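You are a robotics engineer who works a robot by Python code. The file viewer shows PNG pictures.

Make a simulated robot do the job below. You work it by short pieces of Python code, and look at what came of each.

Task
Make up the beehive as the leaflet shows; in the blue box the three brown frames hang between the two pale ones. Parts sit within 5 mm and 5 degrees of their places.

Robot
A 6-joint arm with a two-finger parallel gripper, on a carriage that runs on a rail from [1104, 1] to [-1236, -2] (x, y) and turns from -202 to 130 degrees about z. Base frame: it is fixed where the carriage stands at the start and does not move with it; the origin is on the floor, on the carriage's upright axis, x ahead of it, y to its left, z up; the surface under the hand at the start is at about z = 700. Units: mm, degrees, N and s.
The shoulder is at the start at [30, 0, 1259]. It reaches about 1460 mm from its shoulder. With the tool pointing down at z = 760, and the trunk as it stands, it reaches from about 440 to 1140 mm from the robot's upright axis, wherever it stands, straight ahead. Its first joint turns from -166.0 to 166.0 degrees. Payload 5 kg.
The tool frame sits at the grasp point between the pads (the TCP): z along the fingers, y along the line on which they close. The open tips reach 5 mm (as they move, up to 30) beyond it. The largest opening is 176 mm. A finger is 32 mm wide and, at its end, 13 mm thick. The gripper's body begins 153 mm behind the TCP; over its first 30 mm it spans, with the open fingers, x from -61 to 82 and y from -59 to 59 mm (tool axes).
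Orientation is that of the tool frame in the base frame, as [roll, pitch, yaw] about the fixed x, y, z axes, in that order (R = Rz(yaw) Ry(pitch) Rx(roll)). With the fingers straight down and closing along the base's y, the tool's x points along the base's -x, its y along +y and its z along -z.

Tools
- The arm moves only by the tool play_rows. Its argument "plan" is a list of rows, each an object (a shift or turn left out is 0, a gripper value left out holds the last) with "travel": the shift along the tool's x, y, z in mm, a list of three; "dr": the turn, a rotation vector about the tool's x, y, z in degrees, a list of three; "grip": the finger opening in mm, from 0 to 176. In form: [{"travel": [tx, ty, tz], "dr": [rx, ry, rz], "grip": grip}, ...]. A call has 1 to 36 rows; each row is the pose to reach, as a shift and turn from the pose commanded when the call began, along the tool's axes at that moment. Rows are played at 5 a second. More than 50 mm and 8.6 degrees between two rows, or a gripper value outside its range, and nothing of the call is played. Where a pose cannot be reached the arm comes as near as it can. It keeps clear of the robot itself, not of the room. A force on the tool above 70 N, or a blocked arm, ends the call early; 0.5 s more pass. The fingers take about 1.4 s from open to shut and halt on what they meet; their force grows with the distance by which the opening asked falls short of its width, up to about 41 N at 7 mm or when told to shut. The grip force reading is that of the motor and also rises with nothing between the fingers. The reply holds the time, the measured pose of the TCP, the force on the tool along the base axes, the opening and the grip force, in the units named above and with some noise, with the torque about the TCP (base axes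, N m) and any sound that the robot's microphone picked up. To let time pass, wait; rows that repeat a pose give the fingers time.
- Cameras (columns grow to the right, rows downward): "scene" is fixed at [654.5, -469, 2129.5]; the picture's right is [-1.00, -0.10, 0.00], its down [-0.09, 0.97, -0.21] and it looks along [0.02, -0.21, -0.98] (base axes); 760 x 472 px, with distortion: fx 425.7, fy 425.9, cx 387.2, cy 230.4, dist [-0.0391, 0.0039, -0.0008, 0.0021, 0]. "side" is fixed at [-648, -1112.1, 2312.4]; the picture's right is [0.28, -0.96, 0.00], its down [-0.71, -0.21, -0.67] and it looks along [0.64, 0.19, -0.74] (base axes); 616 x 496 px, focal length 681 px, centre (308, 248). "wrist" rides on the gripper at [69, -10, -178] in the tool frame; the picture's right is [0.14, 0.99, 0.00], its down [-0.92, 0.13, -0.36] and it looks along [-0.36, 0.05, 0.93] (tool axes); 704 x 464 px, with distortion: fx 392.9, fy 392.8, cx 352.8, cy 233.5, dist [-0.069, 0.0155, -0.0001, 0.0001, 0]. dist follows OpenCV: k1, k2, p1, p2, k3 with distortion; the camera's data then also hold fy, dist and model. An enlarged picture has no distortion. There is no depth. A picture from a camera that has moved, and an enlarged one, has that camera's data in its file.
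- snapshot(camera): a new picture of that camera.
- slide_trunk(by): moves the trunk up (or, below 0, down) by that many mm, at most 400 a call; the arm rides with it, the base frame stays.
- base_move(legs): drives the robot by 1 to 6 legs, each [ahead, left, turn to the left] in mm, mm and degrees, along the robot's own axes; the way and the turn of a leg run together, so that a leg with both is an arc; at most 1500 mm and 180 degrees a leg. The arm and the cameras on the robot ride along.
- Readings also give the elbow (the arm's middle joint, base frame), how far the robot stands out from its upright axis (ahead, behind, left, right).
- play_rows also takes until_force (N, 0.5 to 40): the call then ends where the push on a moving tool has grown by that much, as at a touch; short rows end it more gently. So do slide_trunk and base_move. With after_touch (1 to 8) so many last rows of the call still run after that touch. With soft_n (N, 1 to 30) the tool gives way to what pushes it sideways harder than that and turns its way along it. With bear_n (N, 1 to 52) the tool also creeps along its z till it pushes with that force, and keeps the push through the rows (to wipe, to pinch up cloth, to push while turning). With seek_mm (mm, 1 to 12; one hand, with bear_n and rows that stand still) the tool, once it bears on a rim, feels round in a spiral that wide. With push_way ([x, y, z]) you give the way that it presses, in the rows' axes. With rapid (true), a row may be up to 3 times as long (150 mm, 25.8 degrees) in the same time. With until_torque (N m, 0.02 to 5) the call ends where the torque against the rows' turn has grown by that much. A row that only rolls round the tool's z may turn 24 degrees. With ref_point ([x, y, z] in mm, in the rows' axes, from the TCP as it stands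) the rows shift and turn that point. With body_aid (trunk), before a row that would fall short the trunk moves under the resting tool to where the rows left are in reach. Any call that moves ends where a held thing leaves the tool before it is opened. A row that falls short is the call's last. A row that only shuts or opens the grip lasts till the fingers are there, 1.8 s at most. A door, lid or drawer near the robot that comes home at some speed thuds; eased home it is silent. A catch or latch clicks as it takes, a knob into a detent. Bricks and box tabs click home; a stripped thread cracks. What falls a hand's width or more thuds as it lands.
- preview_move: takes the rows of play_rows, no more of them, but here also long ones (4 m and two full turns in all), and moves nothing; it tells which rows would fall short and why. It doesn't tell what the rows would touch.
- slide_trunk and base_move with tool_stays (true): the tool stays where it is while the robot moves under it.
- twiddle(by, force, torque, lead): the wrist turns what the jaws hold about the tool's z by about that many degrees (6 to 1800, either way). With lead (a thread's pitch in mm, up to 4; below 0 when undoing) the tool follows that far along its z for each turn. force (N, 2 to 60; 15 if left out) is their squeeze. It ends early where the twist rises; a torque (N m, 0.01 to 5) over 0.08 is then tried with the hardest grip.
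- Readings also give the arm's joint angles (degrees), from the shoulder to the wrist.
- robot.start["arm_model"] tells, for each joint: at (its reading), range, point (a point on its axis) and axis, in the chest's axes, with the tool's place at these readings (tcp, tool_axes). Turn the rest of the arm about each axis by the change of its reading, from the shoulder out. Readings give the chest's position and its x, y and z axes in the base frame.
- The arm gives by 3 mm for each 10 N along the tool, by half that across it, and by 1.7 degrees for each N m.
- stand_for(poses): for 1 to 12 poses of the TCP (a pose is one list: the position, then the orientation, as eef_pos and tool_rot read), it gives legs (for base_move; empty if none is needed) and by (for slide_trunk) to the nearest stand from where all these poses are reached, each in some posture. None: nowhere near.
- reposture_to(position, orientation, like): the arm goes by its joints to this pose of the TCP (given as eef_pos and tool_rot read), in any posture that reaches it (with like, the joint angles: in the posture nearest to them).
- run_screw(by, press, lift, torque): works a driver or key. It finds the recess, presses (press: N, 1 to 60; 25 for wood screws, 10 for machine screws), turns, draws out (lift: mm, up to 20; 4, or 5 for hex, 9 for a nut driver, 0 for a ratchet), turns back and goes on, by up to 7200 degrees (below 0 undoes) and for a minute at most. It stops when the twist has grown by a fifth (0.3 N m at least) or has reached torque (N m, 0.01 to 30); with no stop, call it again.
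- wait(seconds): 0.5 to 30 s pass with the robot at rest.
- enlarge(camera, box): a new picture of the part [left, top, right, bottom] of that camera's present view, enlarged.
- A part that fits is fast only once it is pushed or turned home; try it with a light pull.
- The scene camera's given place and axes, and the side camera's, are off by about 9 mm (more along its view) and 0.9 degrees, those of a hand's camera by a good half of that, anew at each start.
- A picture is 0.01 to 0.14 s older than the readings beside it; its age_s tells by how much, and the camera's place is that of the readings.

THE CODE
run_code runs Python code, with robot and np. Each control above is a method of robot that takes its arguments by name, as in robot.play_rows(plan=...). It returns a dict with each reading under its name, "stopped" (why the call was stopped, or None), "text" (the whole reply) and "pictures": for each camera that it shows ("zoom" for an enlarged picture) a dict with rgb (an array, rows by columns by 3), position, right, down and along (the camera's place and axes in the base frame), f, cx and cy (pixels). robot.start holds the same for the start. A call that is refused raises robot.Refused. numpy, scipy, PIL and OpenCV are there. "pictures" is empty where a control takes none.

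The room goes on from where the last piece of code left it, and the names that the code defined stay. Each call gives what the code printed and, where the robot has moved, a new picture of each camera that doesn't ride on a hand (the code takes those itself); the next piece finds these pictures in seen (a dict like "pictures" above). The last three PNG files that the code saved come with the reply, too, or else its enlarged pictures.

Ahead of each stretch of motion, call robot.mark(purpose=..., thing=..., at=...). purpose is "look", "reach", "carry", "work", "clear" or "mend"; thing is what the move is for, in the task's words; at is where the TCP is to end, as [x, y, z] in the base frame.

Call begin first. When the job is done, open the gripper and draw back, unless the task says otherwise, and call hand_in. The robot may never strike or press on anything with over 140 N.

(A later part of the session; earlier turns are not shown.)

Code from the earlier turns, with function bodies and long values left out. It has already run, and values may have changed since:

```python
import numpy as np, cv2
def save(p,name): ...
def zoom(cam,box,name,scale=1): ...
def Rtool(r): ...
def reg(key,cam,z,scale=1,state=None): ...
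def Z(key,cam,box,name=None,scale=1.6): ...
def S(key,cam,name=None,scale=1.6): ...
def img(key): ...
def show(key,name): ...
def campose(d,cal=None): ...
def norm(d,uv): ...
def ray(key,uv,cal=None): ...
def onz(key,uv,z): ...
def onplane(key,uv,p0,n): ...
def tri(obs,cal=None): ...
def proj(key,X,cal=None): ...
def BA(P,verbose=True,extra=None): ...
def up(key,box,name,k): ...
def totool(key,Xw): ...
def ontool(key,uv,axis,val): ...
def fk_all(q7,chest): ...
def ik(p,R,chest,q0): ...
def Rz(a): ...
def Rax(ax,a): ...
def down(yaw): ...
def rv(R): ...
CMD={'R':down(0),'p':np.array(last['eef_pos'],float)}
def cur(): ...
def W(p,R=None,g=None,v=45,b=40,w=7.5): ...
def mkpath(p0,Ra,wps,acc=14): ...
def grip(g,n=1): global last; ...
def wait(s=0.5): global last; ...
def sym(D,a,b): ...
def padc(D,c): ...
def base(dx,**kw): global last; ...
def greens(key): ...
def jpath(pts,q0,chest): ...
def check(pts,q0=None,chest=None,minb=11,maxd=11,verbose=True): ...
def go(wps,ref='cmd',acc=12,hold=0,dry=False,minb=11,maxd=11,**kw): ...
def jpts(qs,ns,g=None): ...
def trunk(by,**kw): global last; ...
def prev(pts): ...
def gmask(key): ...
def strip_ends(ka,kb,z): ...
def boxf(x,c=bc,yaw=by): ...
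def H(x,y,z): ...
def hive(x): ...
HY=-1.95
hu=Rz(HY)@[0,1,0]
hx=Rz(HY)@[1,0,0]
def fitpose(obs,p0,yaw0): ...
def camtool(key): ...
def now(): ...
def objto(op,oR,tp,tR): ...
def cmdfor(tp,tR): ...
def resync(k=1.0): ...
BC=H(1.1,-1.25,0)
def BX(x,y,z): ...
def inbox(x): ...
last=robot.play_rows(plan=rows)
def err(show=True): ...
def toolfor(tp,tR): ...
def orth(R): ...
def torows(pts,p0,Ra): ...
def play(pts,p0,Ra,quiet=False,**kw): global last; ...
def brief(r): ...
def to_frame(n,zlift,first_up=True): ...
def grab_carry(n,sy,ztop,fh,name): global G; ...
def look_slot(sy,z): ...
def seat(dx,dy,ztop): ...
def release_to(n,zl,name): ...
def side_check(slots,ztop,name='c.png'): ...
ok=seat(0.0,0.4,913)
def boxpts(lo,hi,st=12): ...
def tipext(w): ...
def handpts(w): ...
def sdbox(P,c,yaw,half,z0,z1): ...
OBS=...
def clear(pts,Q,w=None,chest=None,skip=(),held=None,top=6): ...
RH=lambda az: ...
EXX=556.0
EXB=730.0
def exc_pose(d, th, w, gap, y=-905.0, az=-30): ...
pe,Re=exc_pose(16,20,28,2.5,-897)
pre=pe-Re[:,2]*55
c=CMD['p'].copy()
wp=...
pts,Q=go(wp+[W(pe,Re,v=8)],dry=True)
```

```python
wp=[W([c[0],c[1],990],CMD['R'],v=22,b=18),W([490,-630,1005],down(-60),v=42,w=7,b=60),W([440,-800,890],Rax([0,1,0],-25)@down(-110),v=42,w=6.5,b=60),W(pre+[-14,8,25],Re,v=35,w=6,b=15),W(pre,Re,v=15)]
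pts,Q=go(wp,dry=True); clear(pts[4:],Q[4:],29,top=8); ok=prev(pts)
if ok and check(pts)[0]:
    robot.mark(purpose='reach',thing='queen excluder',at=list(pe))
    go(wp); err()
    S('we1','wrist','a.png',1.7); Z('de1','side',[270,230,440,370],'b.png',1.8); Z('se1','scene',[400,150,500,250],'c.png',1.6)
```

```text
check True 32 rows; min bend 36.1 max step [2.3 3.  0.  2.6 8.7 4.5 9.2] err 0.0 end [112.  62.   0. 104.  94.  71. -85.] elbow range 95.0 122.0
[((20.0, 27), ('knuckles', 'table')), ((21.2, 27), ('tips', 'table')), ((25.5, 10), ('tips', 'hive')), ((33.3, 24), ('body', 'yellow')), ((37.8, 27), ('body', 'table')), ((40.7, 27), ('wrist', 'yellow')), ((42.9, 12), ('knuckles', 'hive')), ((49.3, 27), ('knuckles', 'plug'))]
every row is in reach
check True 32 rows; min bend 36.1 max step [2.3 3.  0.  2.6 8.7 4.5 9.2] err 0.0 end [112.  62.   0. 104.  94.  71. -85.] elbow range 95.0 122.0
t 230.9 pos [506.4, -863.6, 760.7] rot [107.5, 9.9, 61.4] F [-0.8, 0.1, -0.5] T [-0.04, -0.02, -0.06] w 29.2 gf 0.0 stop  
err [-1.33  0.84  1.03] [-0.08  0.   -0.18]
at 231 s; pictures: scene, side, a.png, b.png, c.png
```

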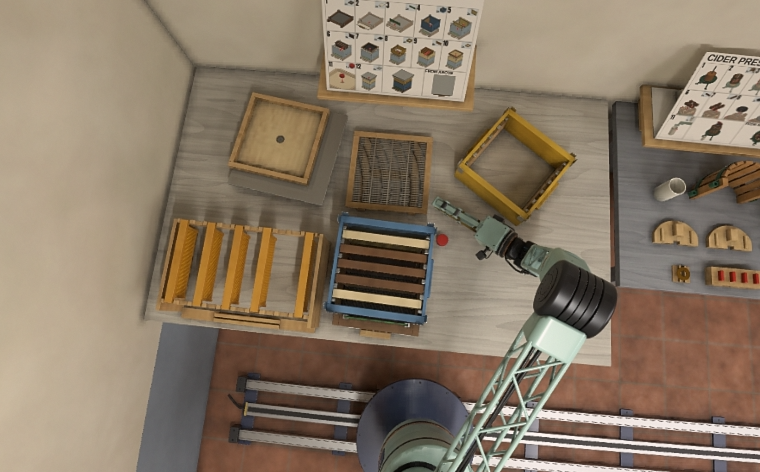

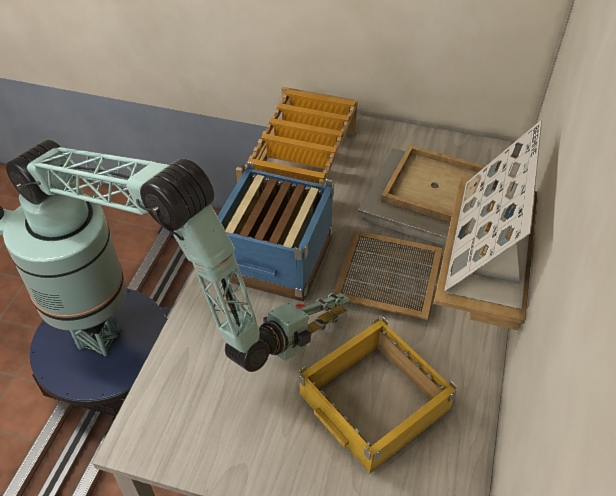

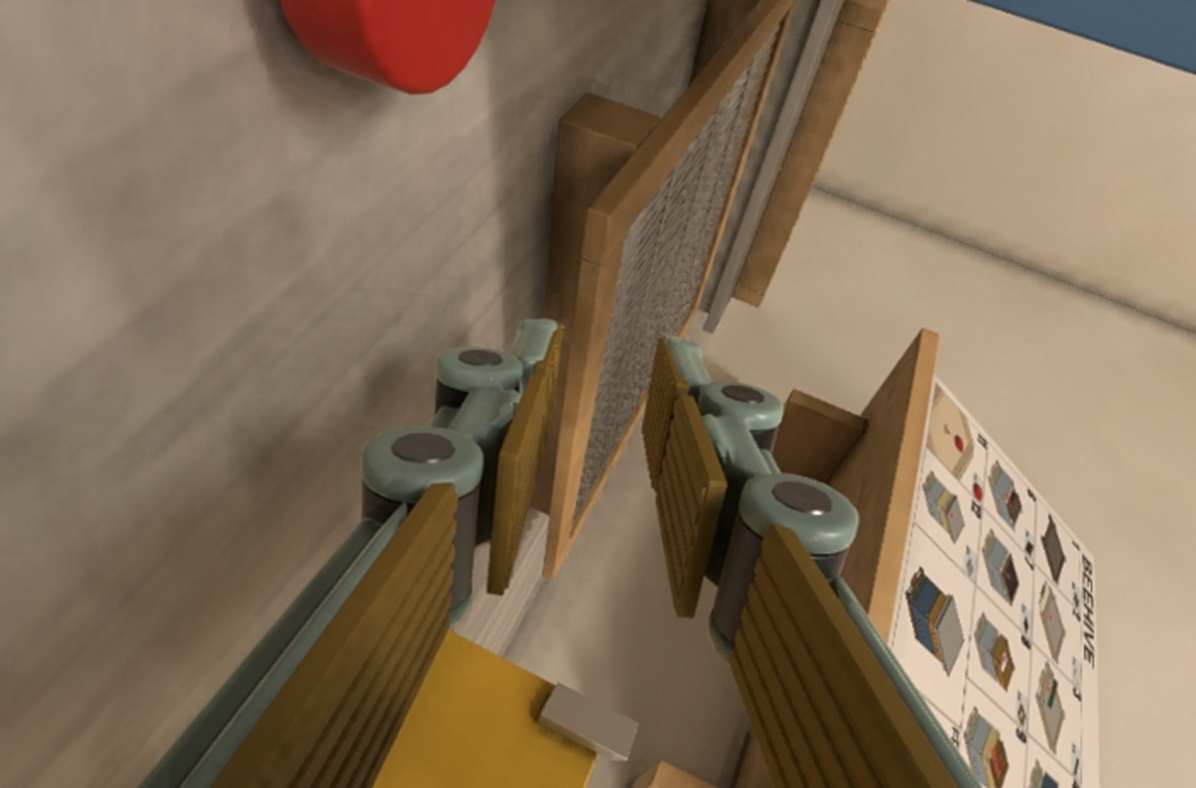

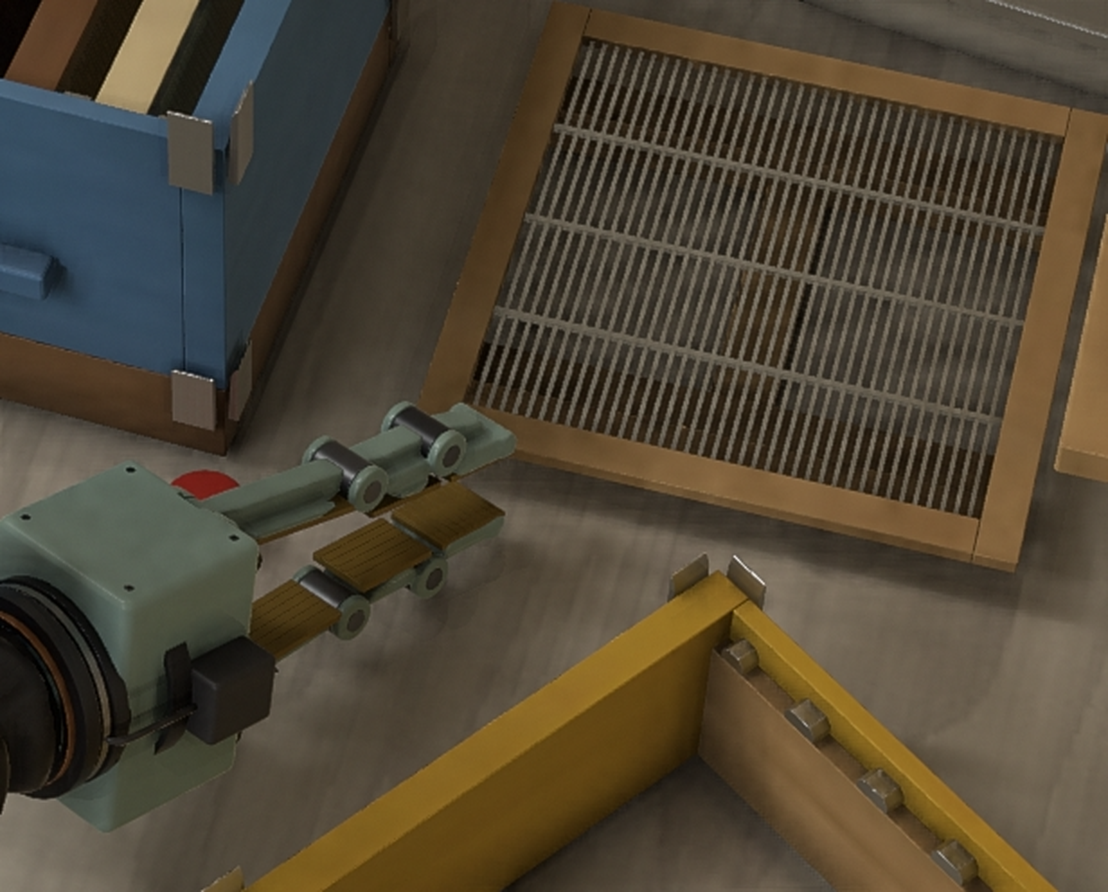

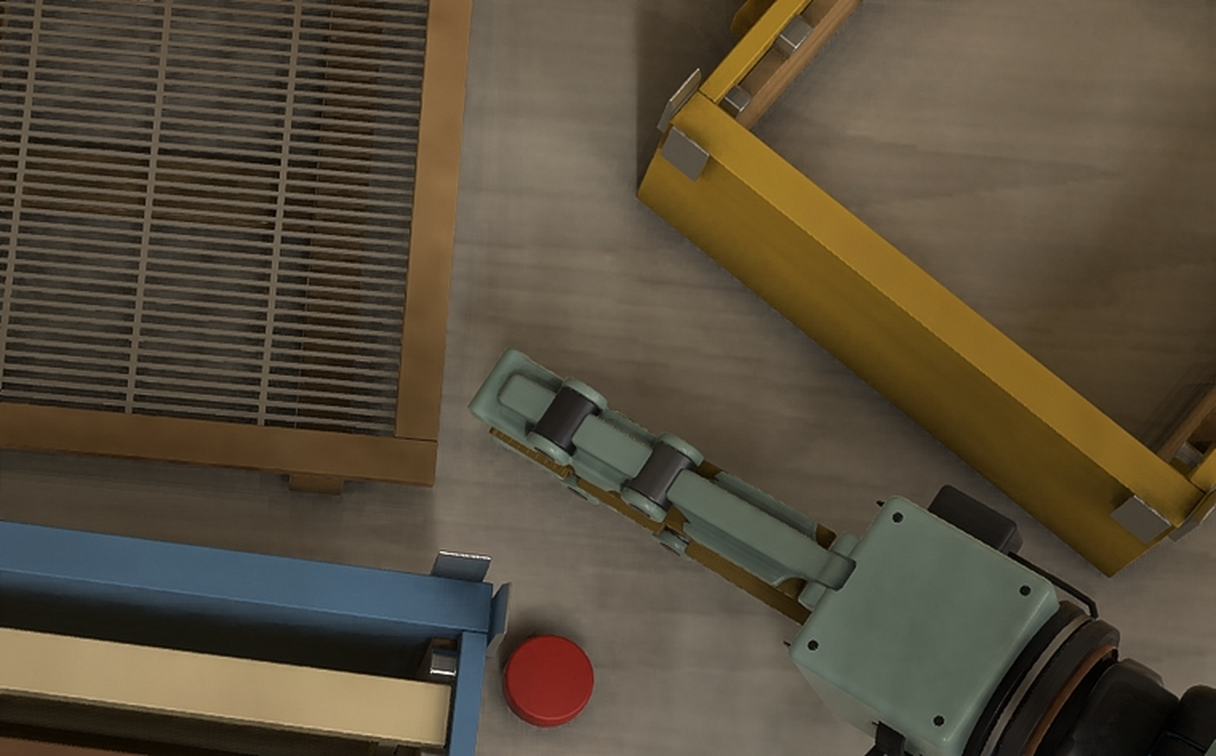

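```python
print(tri([('we1',(607,216)),('ex1',(874,678)),('ex2',(108,625))]))
print(tri([('we1',(588,208)),('ex2',(109,637))]))
print(tri([('we1',(554,581)),('ex1',(917,125)),('ex2',(881,801))]))
for uv in [(607,216),(588,208),(601,264),(583,259)]: print(onplane('we1',uv,np.array([556.,0,0]),np.array([1.,0,0])))
for uv in [(560,120),(587,93)]: print('batten foot',onz('we1',uv,701.7))
Z('we2','wrist',[400,0,540,210],'a.png',1.7)
Z('we3','wrist',[310,40,410,200],'b.png',1.7)
Z('dr1','side',[345,135,490,260],'c.png',1.8)
```

```text
(array([ 555.46, -838.62,  735.95]), [0.5, 0.5, 0.1])
(array([ 555.54, -839.16,  729.35]), [0.1, 0.1])
(array([  555.25, -1118.75,   737.26]), [0.9, 1.0, 0.3])
[ 556.   -839.66  735.76]
[ 556.   -839.38  729.28]
[ 556.   -858.71  736.19]
[ 556.   -859.57  729.74]
batten foot [ 590.94 -835.84  701.7 ]
batten foot [ 612.54 -835.29  701.7 ]
at 231 s; pictures: a.png, b.png, c.png
```

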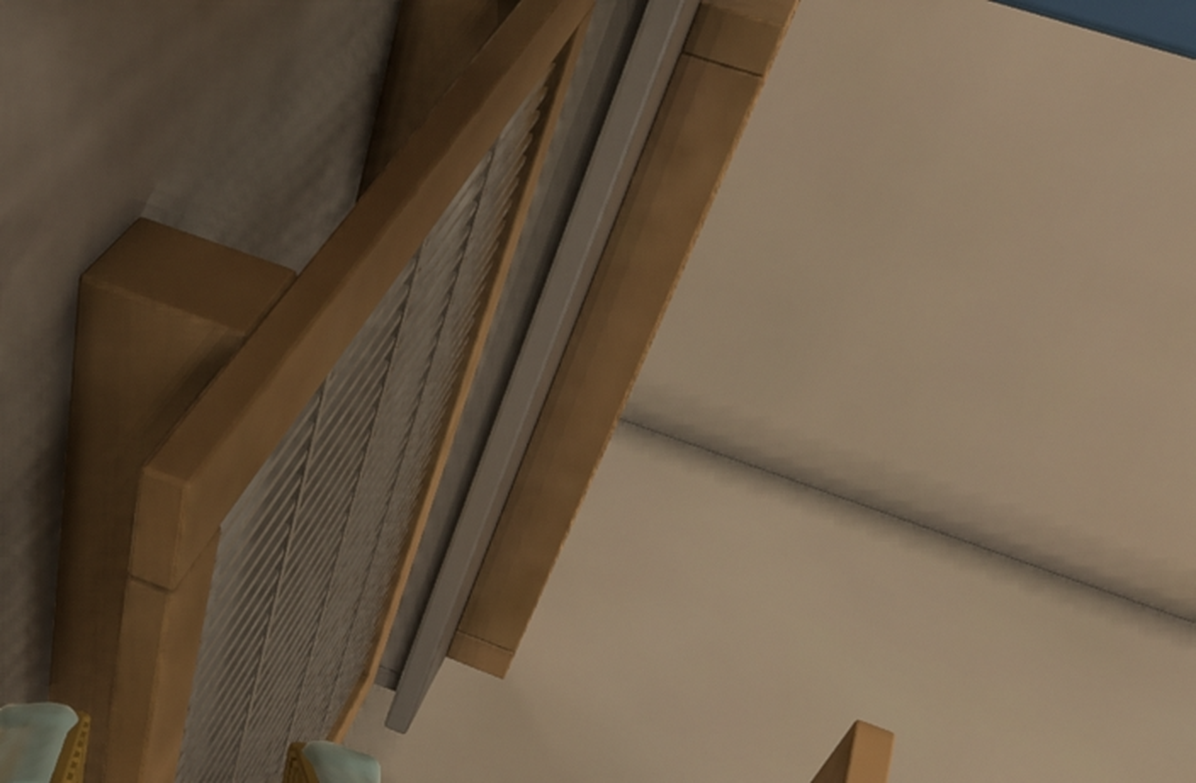

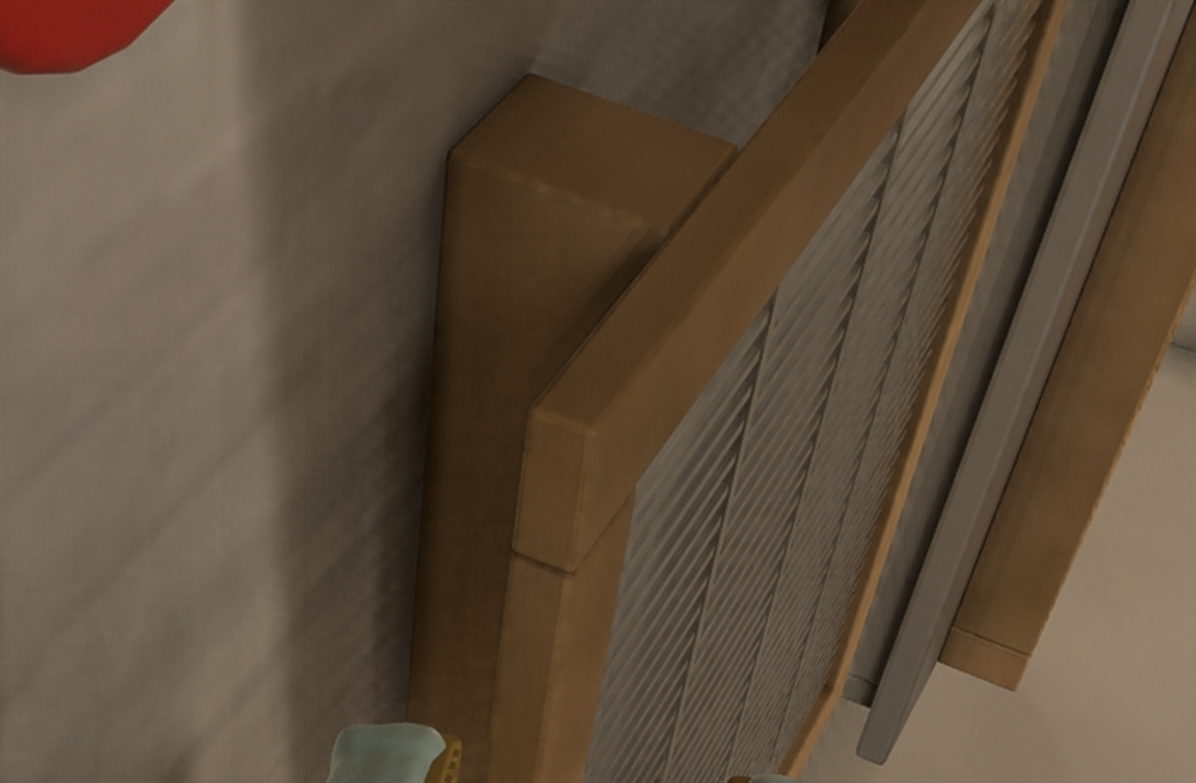

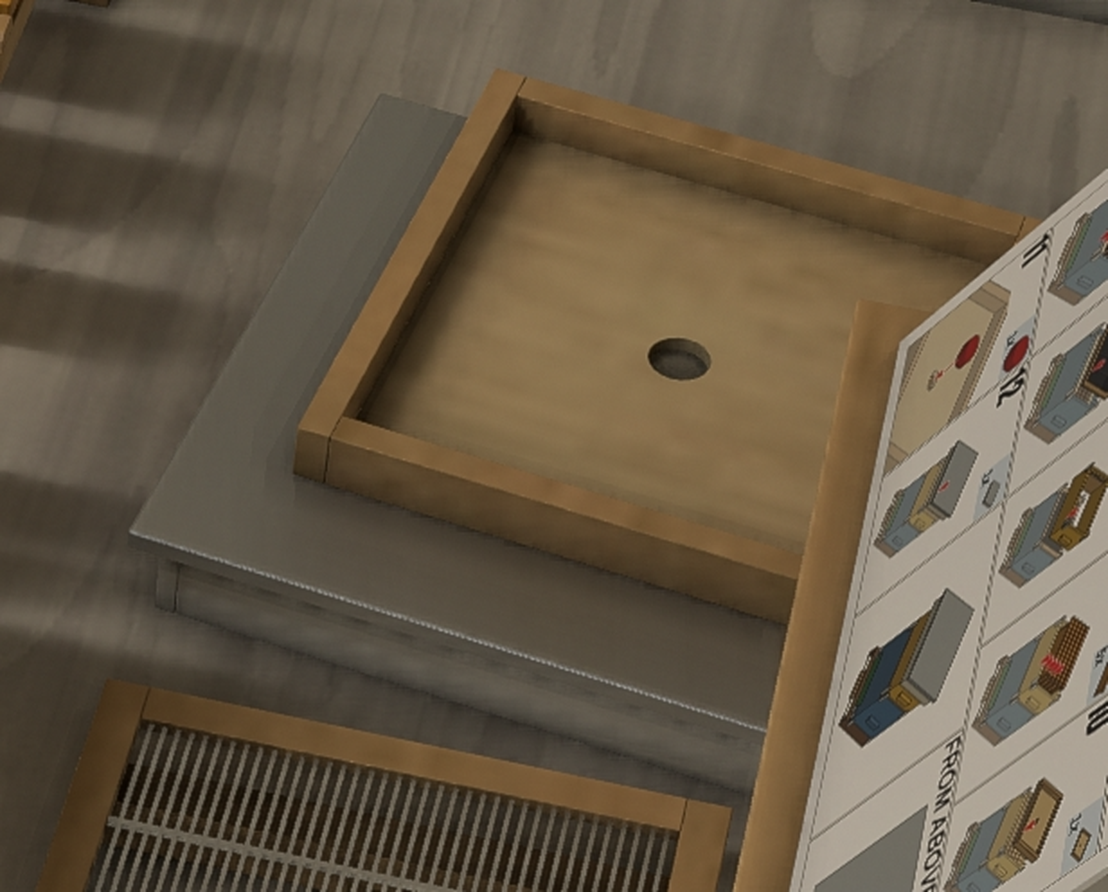

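```python
EXX=555.6; EXB=729.3
pe,Re=exc_pose(16,20,29.2,3.0,-897)
r=go([W(pe,Re,v=6)],until_force=5,acc=4); err()
S('we4','wrist','a.png',1.7); Z('de2','side',[300,270,400,350],'b.png',1.8)
```

```text
t 233.6 pos [550.4, -891.4, 743.9] rot [107.5, 9.9, 61.4] F [0.3, -1.0, -0.8] T [0.02, -0.01, 0.05] w 29.2 gf 0.1 stop  
err [-1.41 -0.39  0.42] [-0.04  0.09 -0.1 ]
at 234 s; pictures: scene, side, a.png, b.png
```

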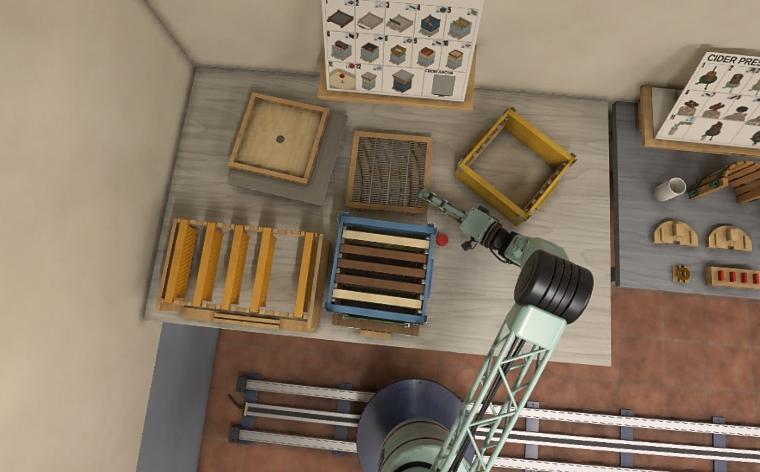

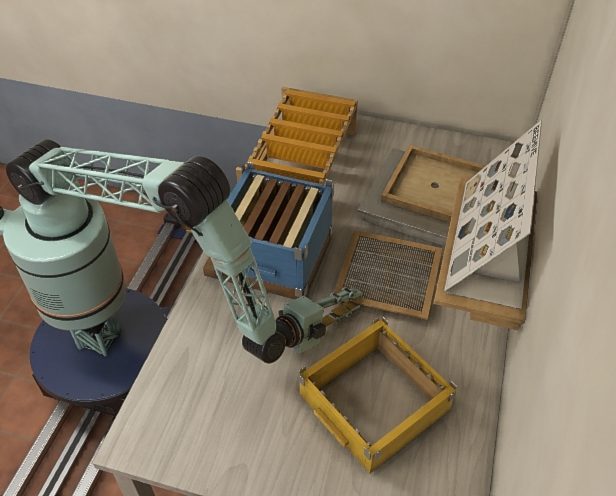

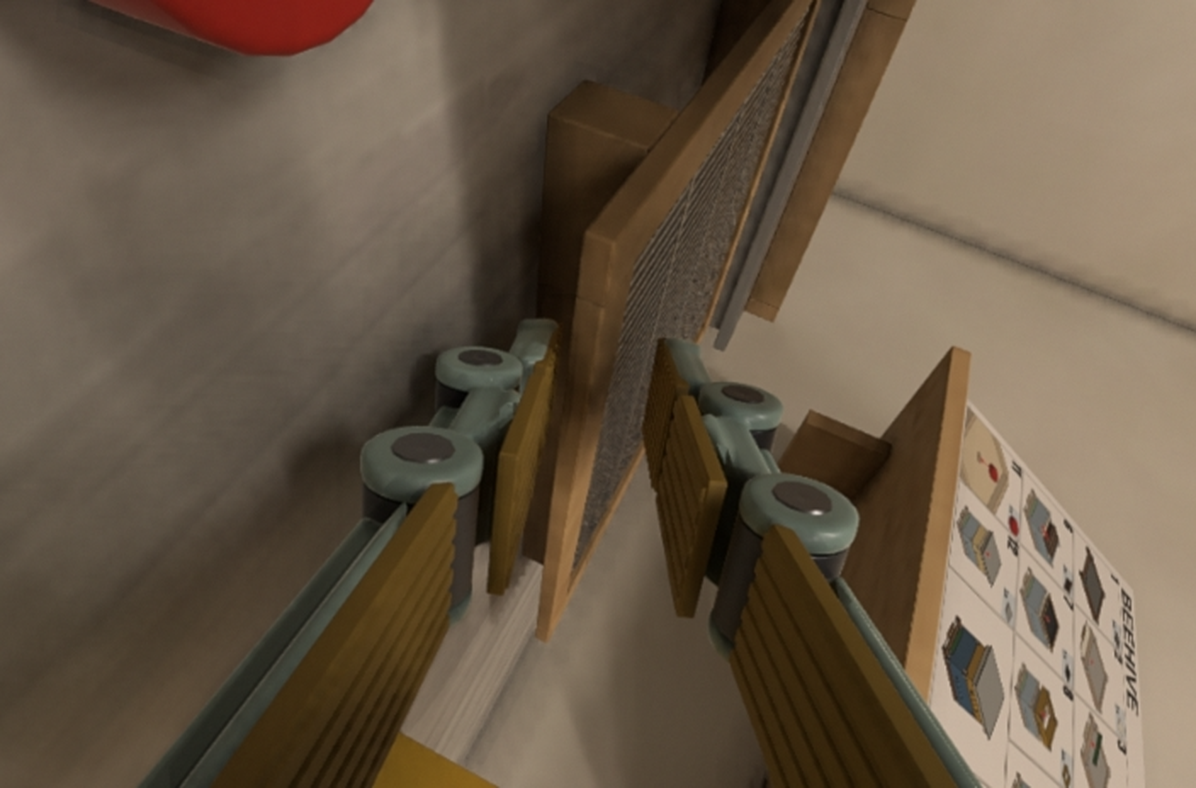

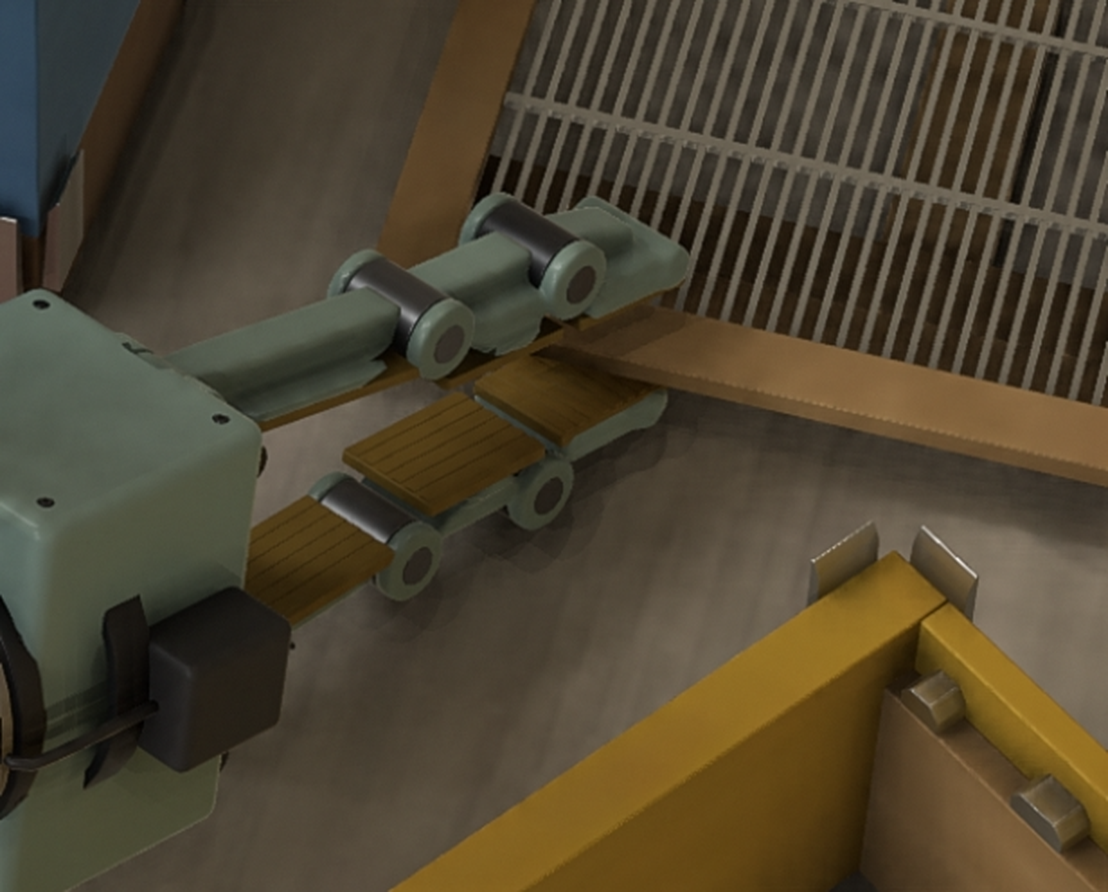

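```python
c0=np.array([EXX+8,-897-4,736.5]); p0=CMD['p'].copy(); R0_=CMD['R'].copy()
def liftpose(h,th,dy=0):
    D=Rax([0,1,0],th-20); return c0+D@(p0-c0)+[0,dy,h], D@R0_
pl,Rl=liftpose(0,0)
# excluder in tool when level
exc_c=np.array([EXX+140,-978.5,736.5]); held=np.array([Rl.T@(exc_c+[sx,sy,sz]-pl) for sx in np.linspace(-140,140,15) for sy in np.linspace(-140,140,15) for sz in (-4,4)])
def overhive(z):
    D=Rz(HY-0.1); return BX(0,0,z)+D@(pl-exc_c),D@Rl
wp=[W(*liftpose(14,12),v=8,w=4,b=5),W(*liftpose(27,6),v=10,w=4,b=5),W(*liftpose(55,0),v=15,w=4,b=10),W(*liftpose(120,0,36),v=30,b=25),W(*liftpose(240,0,38),v=30,b=22),W(*overhive(976),v=35,b=20),W(*overhive(955),v=15)]
pts,Q=go(wp,dry=True,acc=8); print(Q[::4].round(0)); clear(pts,Q,8,held=held,top=12); prev(pts)
```

```text
check True 26 rows; min bend 70.7 max step [2.1 2.5 0.  4.3 1.9 3.4 3.6] err 0.0 end [ 127.   50.    0.  146.   86.   89. -106.] elbow range 99.0 146.0
[[ 109.   64.    0.  101.   98.   71.  -85.]
 [ 110.   67.    0.   99.   99.   82.  -80.]
 [ 110.   64.    0.  104.   99.   88.  -77.]
 [ 111.   54.    0.  108.   99.   87.  -72.]
 [ 115.   48.    0.  123.   96.   89.  -81.]
 [ 121.   47.    0.  138.   90.   90.  -95.]
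 [ 127.   49.    0.  146.   86.   89. -105.]]
[((-50.5, 0), ('held', 'table')), ((-2.8, 25), ('knuckles', 'hive')), ((5.7, 5), ('wrist', 'table')), ((9.3, 25), ('tips', 'hive')), ((10.6, 5), ('wrist', 'yellow')), ((11.7, 0), ('knuckles', 'table')), ((16.2, 0), ('tips', 'table')), ((17.3, 3), ('body', 'table')), ((20.0, 25), ('held', 'hive')), ((28.7, 5), ('fore', 'table')), ((31.9, 6), ('body', 'plug')), ((32.4, 5), ('held', 'roof'))]
every row is in reach
at 234 s; pictures: scene, side
```

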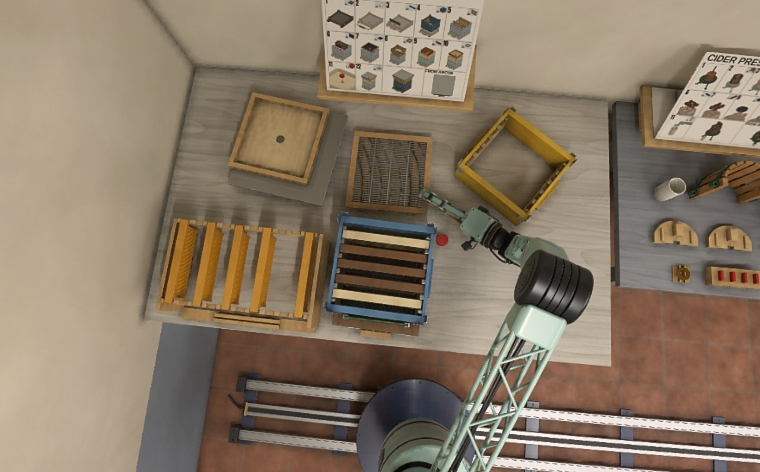

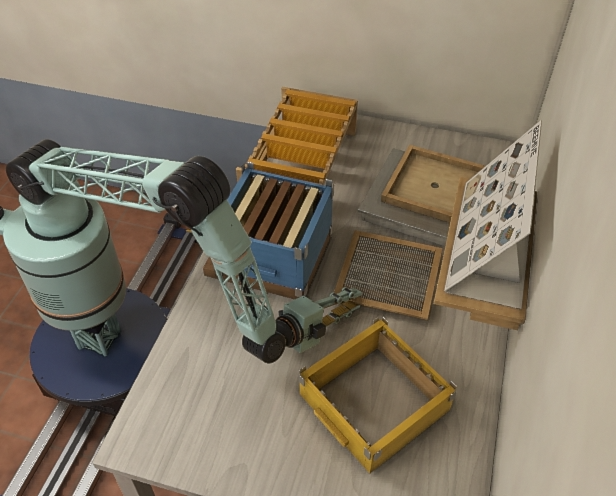

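```python
for bx in (620,700,750):
    ch=np.array([bx,1.2,1036.8]); p_,R_=overhive(940); e=BX(-140,80,935); D=Rax(hu,35)
    print(bx,ik(p_,R_,ch,Q[-1])[0].round(0),ik(e+D@(p_-e),D@R_,ch,Q[-1])[0].round(0),ik(*liftpose(240,0,38),ch,Q[-1])[0].round(0))
print(hx,hu)
robot.mark(purpose='carry',thing='queen excluder',at=list(overhive(935)[0]))
grip(0)
wp=[W(*liftpose(14,13),v=7,w=4,b=5),W(*liftpose(31,7),v=9,w=4,b=6),W(*liftpose(85,0,12),v=18,w=4,b=15),W(*liftpose(130,0,36),v=25,b=20),W(*liftpose(240,0,38),v=30)]
if 6<last['grip_width']<19:
    go(wp,acc=7,hold=2); err(); print(last.get('mean force'))
    S('we5','wrist','a.png',1.7); Z('de3','side',[270,160,430,300],'b.png',1.8); Z('se3','scene',[325,105,465,230],'c.png',1.6)
```

```text
620 [138.  51.   0. 136.  74.  88. -96.] [ 133.   31.    0.  141.   80.   61. -100.] [119.  54.   0. 101.  91.  90. -65.]
700 [143.  51.   0. 128.  69.  90. -89.] [139.  33.   0. 134.  71.  64. -95.] [124.  56.   0.  95.  86.  92. -61.]
750 [146.  51.   0. 123.  66.  92. -85.] [142.  34.   0. 129.  67.  66. -92.] [127.  57.   0.  90.  84.  94. -58.]
[ 1.   -0.03  0.  ] [0.03 1.   0.  ]
t 234.4 pos [551.6, -892.5, 744.8] rot [107.0, 9.3, 61.3] F [-0.2, -1.2, 2.1] T [0.16, -0.56, -0.01] w 13.7 gf 40.3 stop  ['mean force: [-0.04, -0.25, 0.28]']
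t 238.4 pos [550.4, -853.4, 979.1] rot [89.6, 0.2, 59.8] F [0.6, 0.9, -1.5] T [0.18, 0.34, 0.04] w 8.2 gf 40.5 stop  ['mean force: [0.03, -0.04, -1.83]']
err [-0.05  0.62  0.43] [-0.38 -0.21 -0.23]
[0.03, -0.04, -1.83]
at 238 s; pictures: scene, side, a.png, b.png, c.png
```

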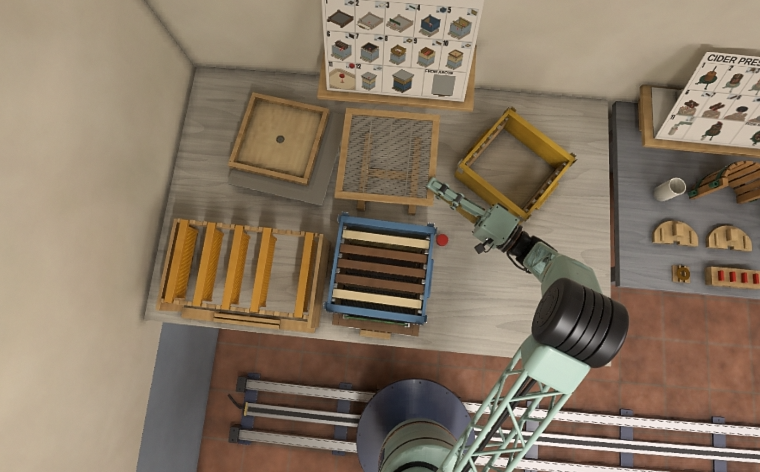

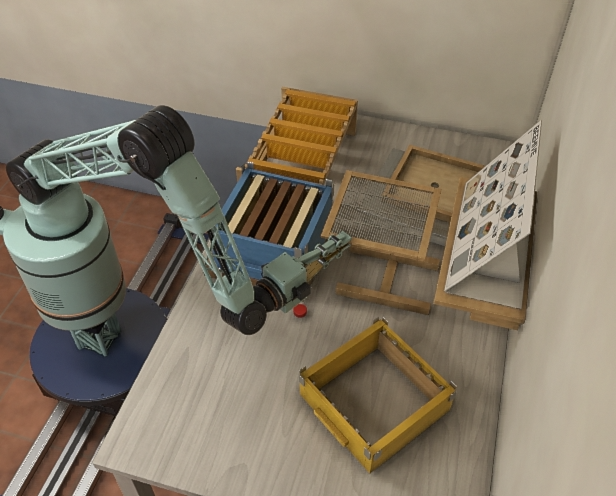

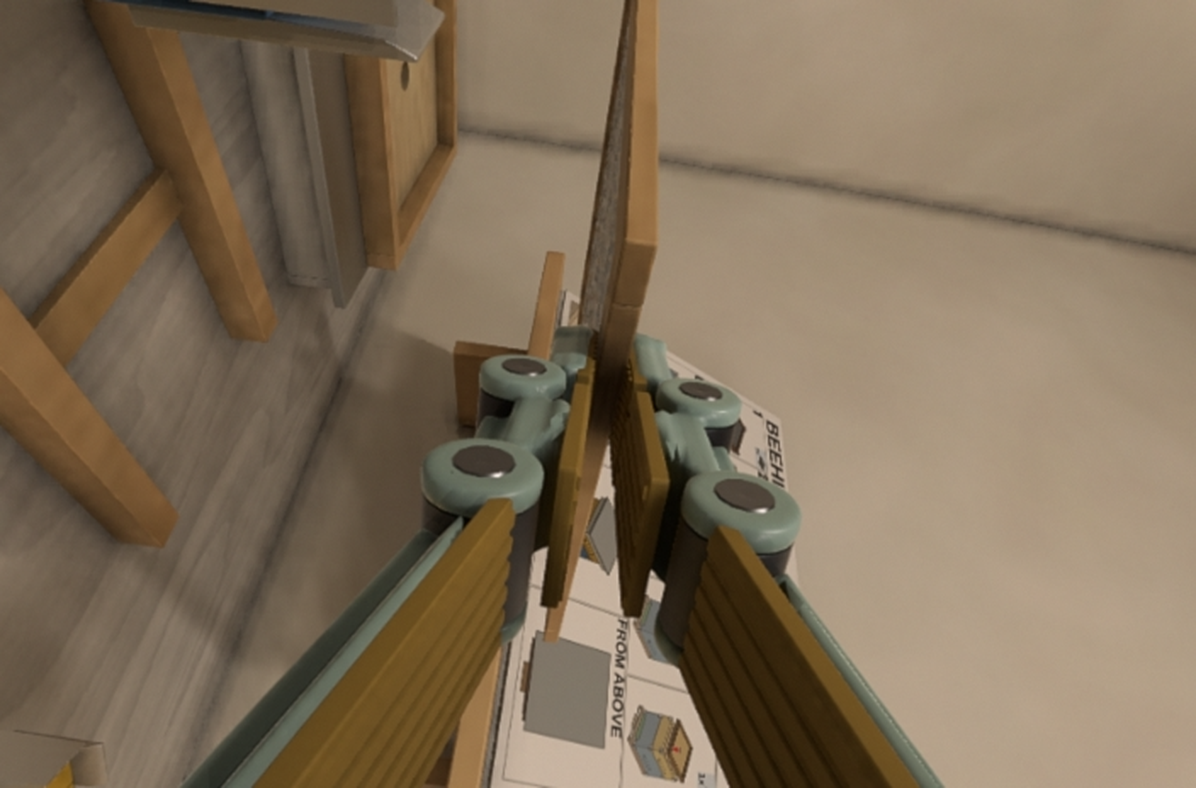

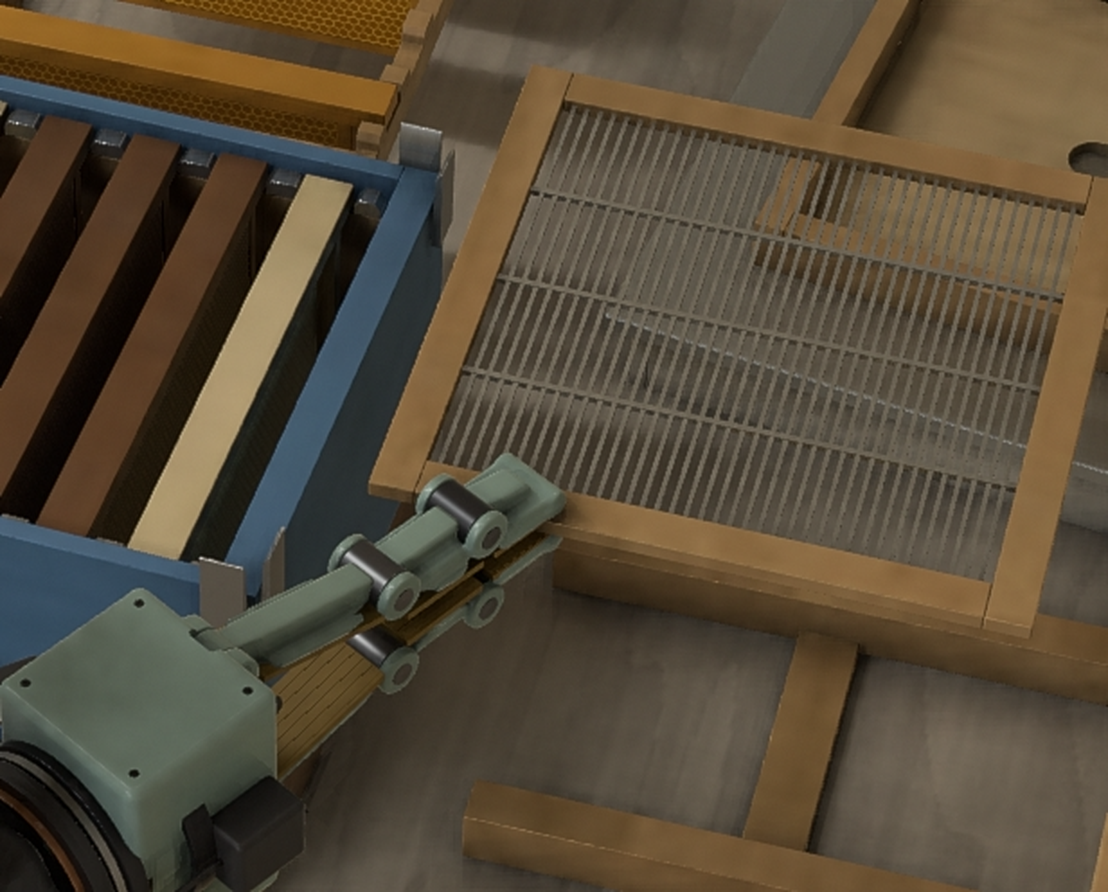

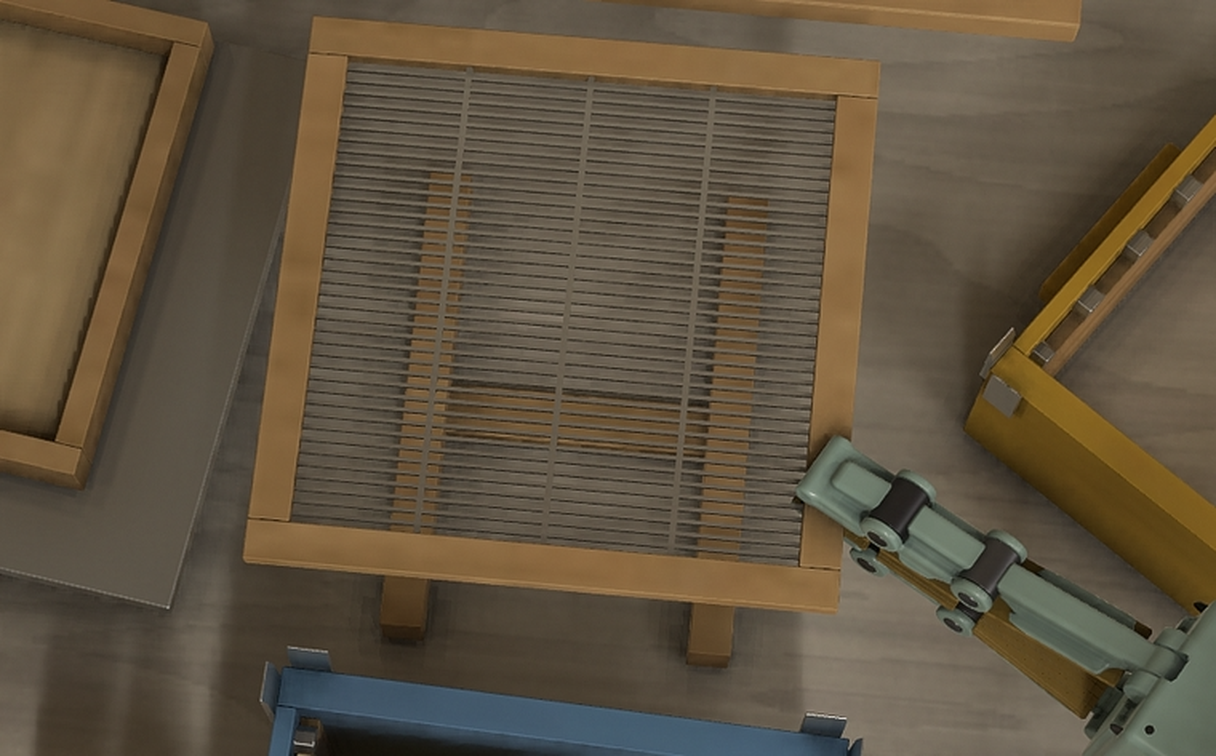

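```python
obs=[('se3',(314,16),(140,-140,4)),('se3',(879,61),(-140,-140,4)),('se3',(838,607),(-140,140,4)),('se3',(244,558),(140,140,4)),
('de3',(531,67),(140,140,4)),('de3',(370,483),(-140,140,4)),('de3',(1032,624),(-140,-140,4)),('we5',(657,243),(-140,140,4)),('we5',(626,239),(-140,140,-4)),('we5',(545,641),(-140,-140,-4))]
op,oR=fitpose(obs,[695,-940,976],0); print(op,rv(oR))
Z('wr1','wrist',[120,20,280,200],'a.png',1.7)
Z('sb1','scene',[320,205,450,335],'b.png',1.6)
Z('db1','side',[200,155,345,275],'c.png',1.8)
```

```text
res [1.3 2.  4.9 2.4 1.2 1.9 2.3 1.9 2.7 1.2]
[ 697.22 -939.02  975.63] [ 0.25  1.31 -0.14]
at 238 s; pictures: a.png, b.png, c.png
```

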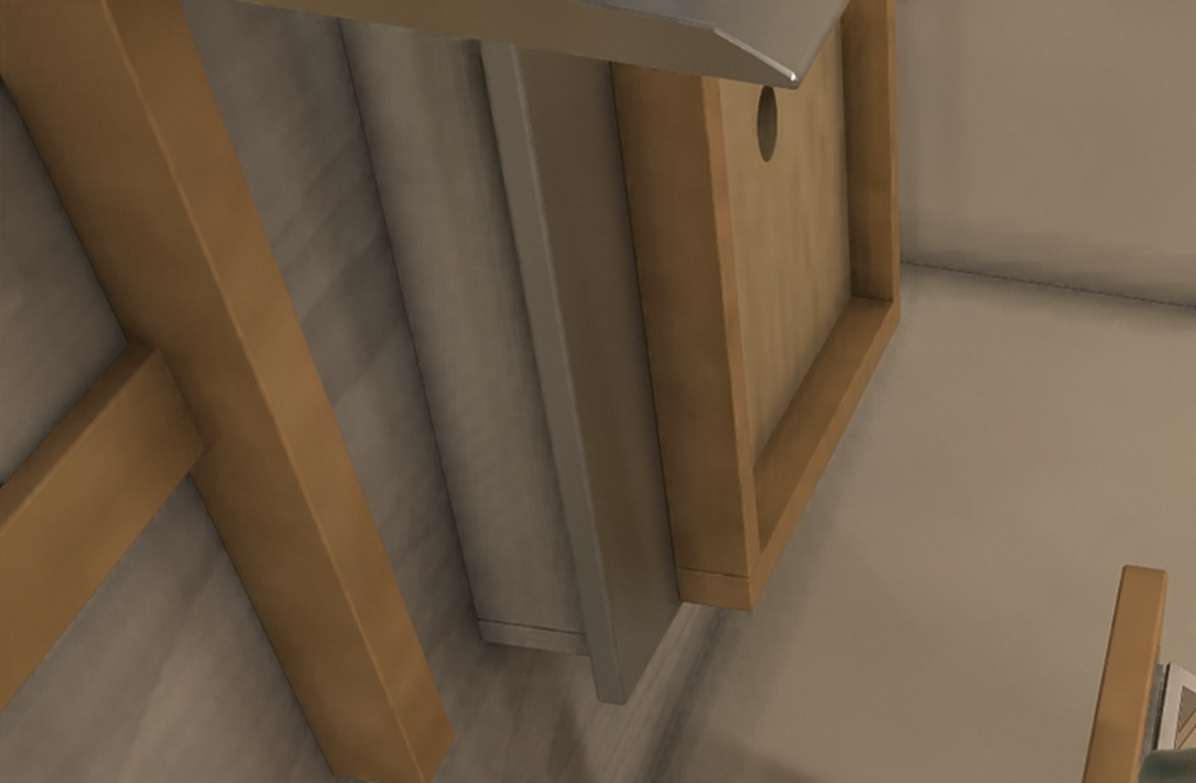

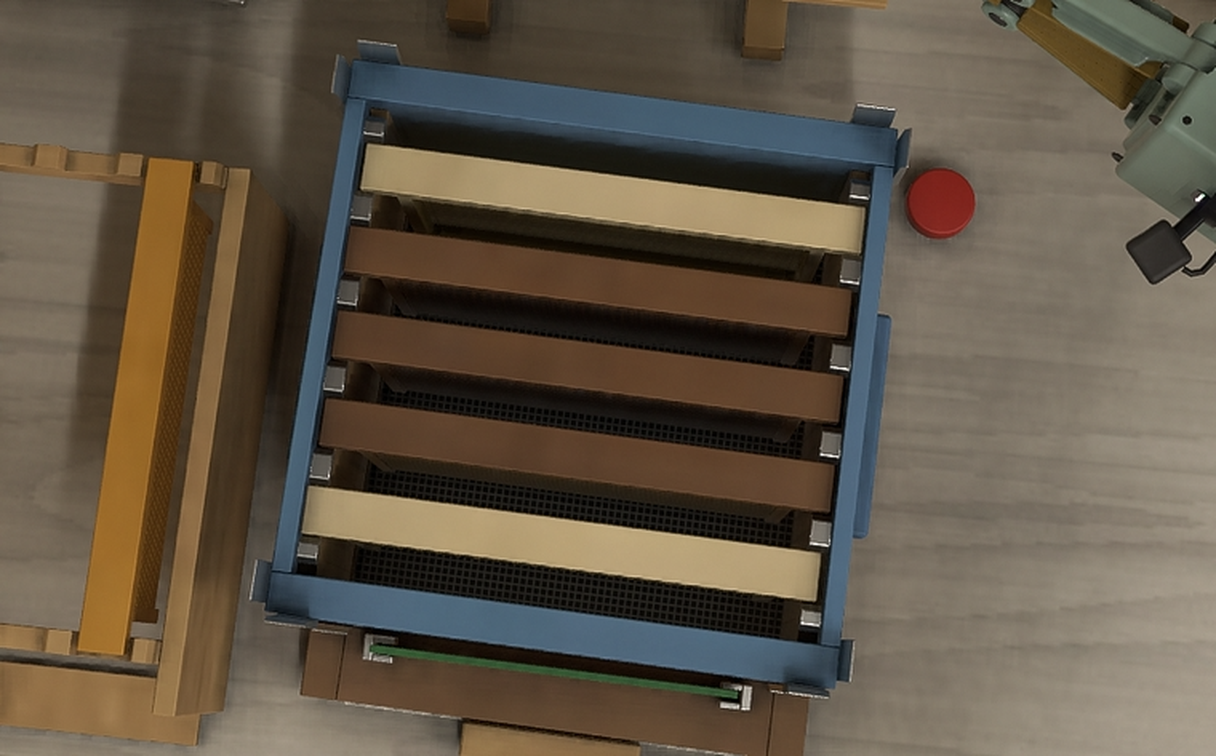

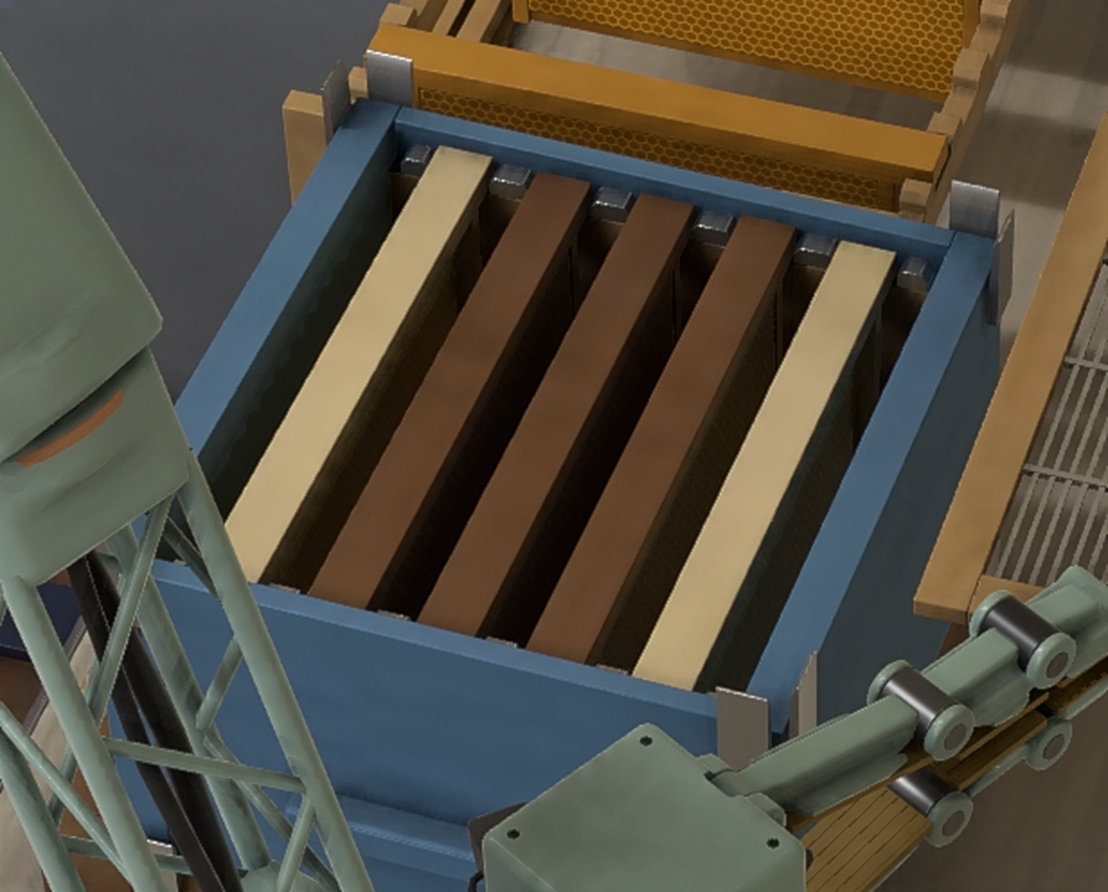

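```python
bp,bR=fitpose([('sb1',(352,60),(140,-140,0)),('sb1',(897,130),(-140,-140,0)),('sb1',(837,682),(-140,140,0)),('sb1',(266,603),(140,140,0)),('db1',(357,99),(140,140,0)),('db1',(995,238),(140,-140,0))],[686,-620,913],-2); print(bp,rv(bR))
for o_ in ([('sb1',(338,55)),('db1',(999,190))],[('sb1',(332,92)),('db1',(952,181))],[('sb1',(859,104)),('db1',(817,652))],[('sb1',(895,108)),('db1',(803,684))],[('sb1',(911,129)),('db1',(768,700))],[('sb1',(907,166)),('db1',(716,688))]):
    X,r_=tri(o_); print(inbox(X),r_)
print('roof')
print(tri([('wr1',(623,703)),('we2',(406,733))]),tri([('wr1',(598,699)),('we2',(386,727))]))
print(onz('wr1',(623,703),758),onz('wr1',(483,640),701.7),onz('wr1',(479,620),701.7),onz('wr1',(340,22),701.7),onz('wr1',(515,45),758))
print(onz('dr1',(130,529),758),onz('dr1',(380,95),758),onz('dr1',(157,607),701.7),onz('dr1',(176,612),701.7),onz('dr1',(765,728),758))
print(onz('se3',(170,607),758),onz('ex1',(120,615),758),onz('ex1',(297,0),758), tri([('dr1',(130,529)),('ex1',(120,615)),('se3',(170,607))]))
```

```text
res [ 1.9  0.8  4.6 10.   0.3  9.8]
[ 685.78 -620.45  910.45] [-0.37 -2.17 -1.71]
[ 143.7  -135.64  938.06] [0.0, 0.0]
[ 143.67 -116.28  937.57] [0.3, 0.3]
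[-117.59 -144.65  937.22] [0.2, 0.2]
[-135.4  -144.89  938.33] [0.5, 0.5]
[-144.87 -135.19  936.42] [0.1, 0.1]
[-145.1  -115.75  936.63] [0.6, 0.6]
roof
(array([  854.78, -1156.47,   755.51]), [0.8, 0.8]) (array([  855.04, -1157.23,   746.16]), [1.3, 1.3])
[  850.11 -1150.34   758.  ] [  868.26 -1146.79   701.7 ] [  869.91 -1138.46   701.7 ] [ 898.45 -940.64  701.7 ] [ 882.89 -931.27  758.  ]
[ 910.75 -829.38  758.  ] [1244.01 -877.12  758.  ] [ 920.95 -843.    701.7 ] [ 920.25 -852.16  701.7 ] [  868.14 -1123.83   758.  ]
[ 909.26 -829.54  758.  ] [ 909.81 -829.17  758.  ] [  863.41 -1145.48   758.  ] (array([ 909.44, -829.26,  759.02]), [0.4, 0.4, 0.4])
at 238 s; pictures: none, as the robot has not moved
```

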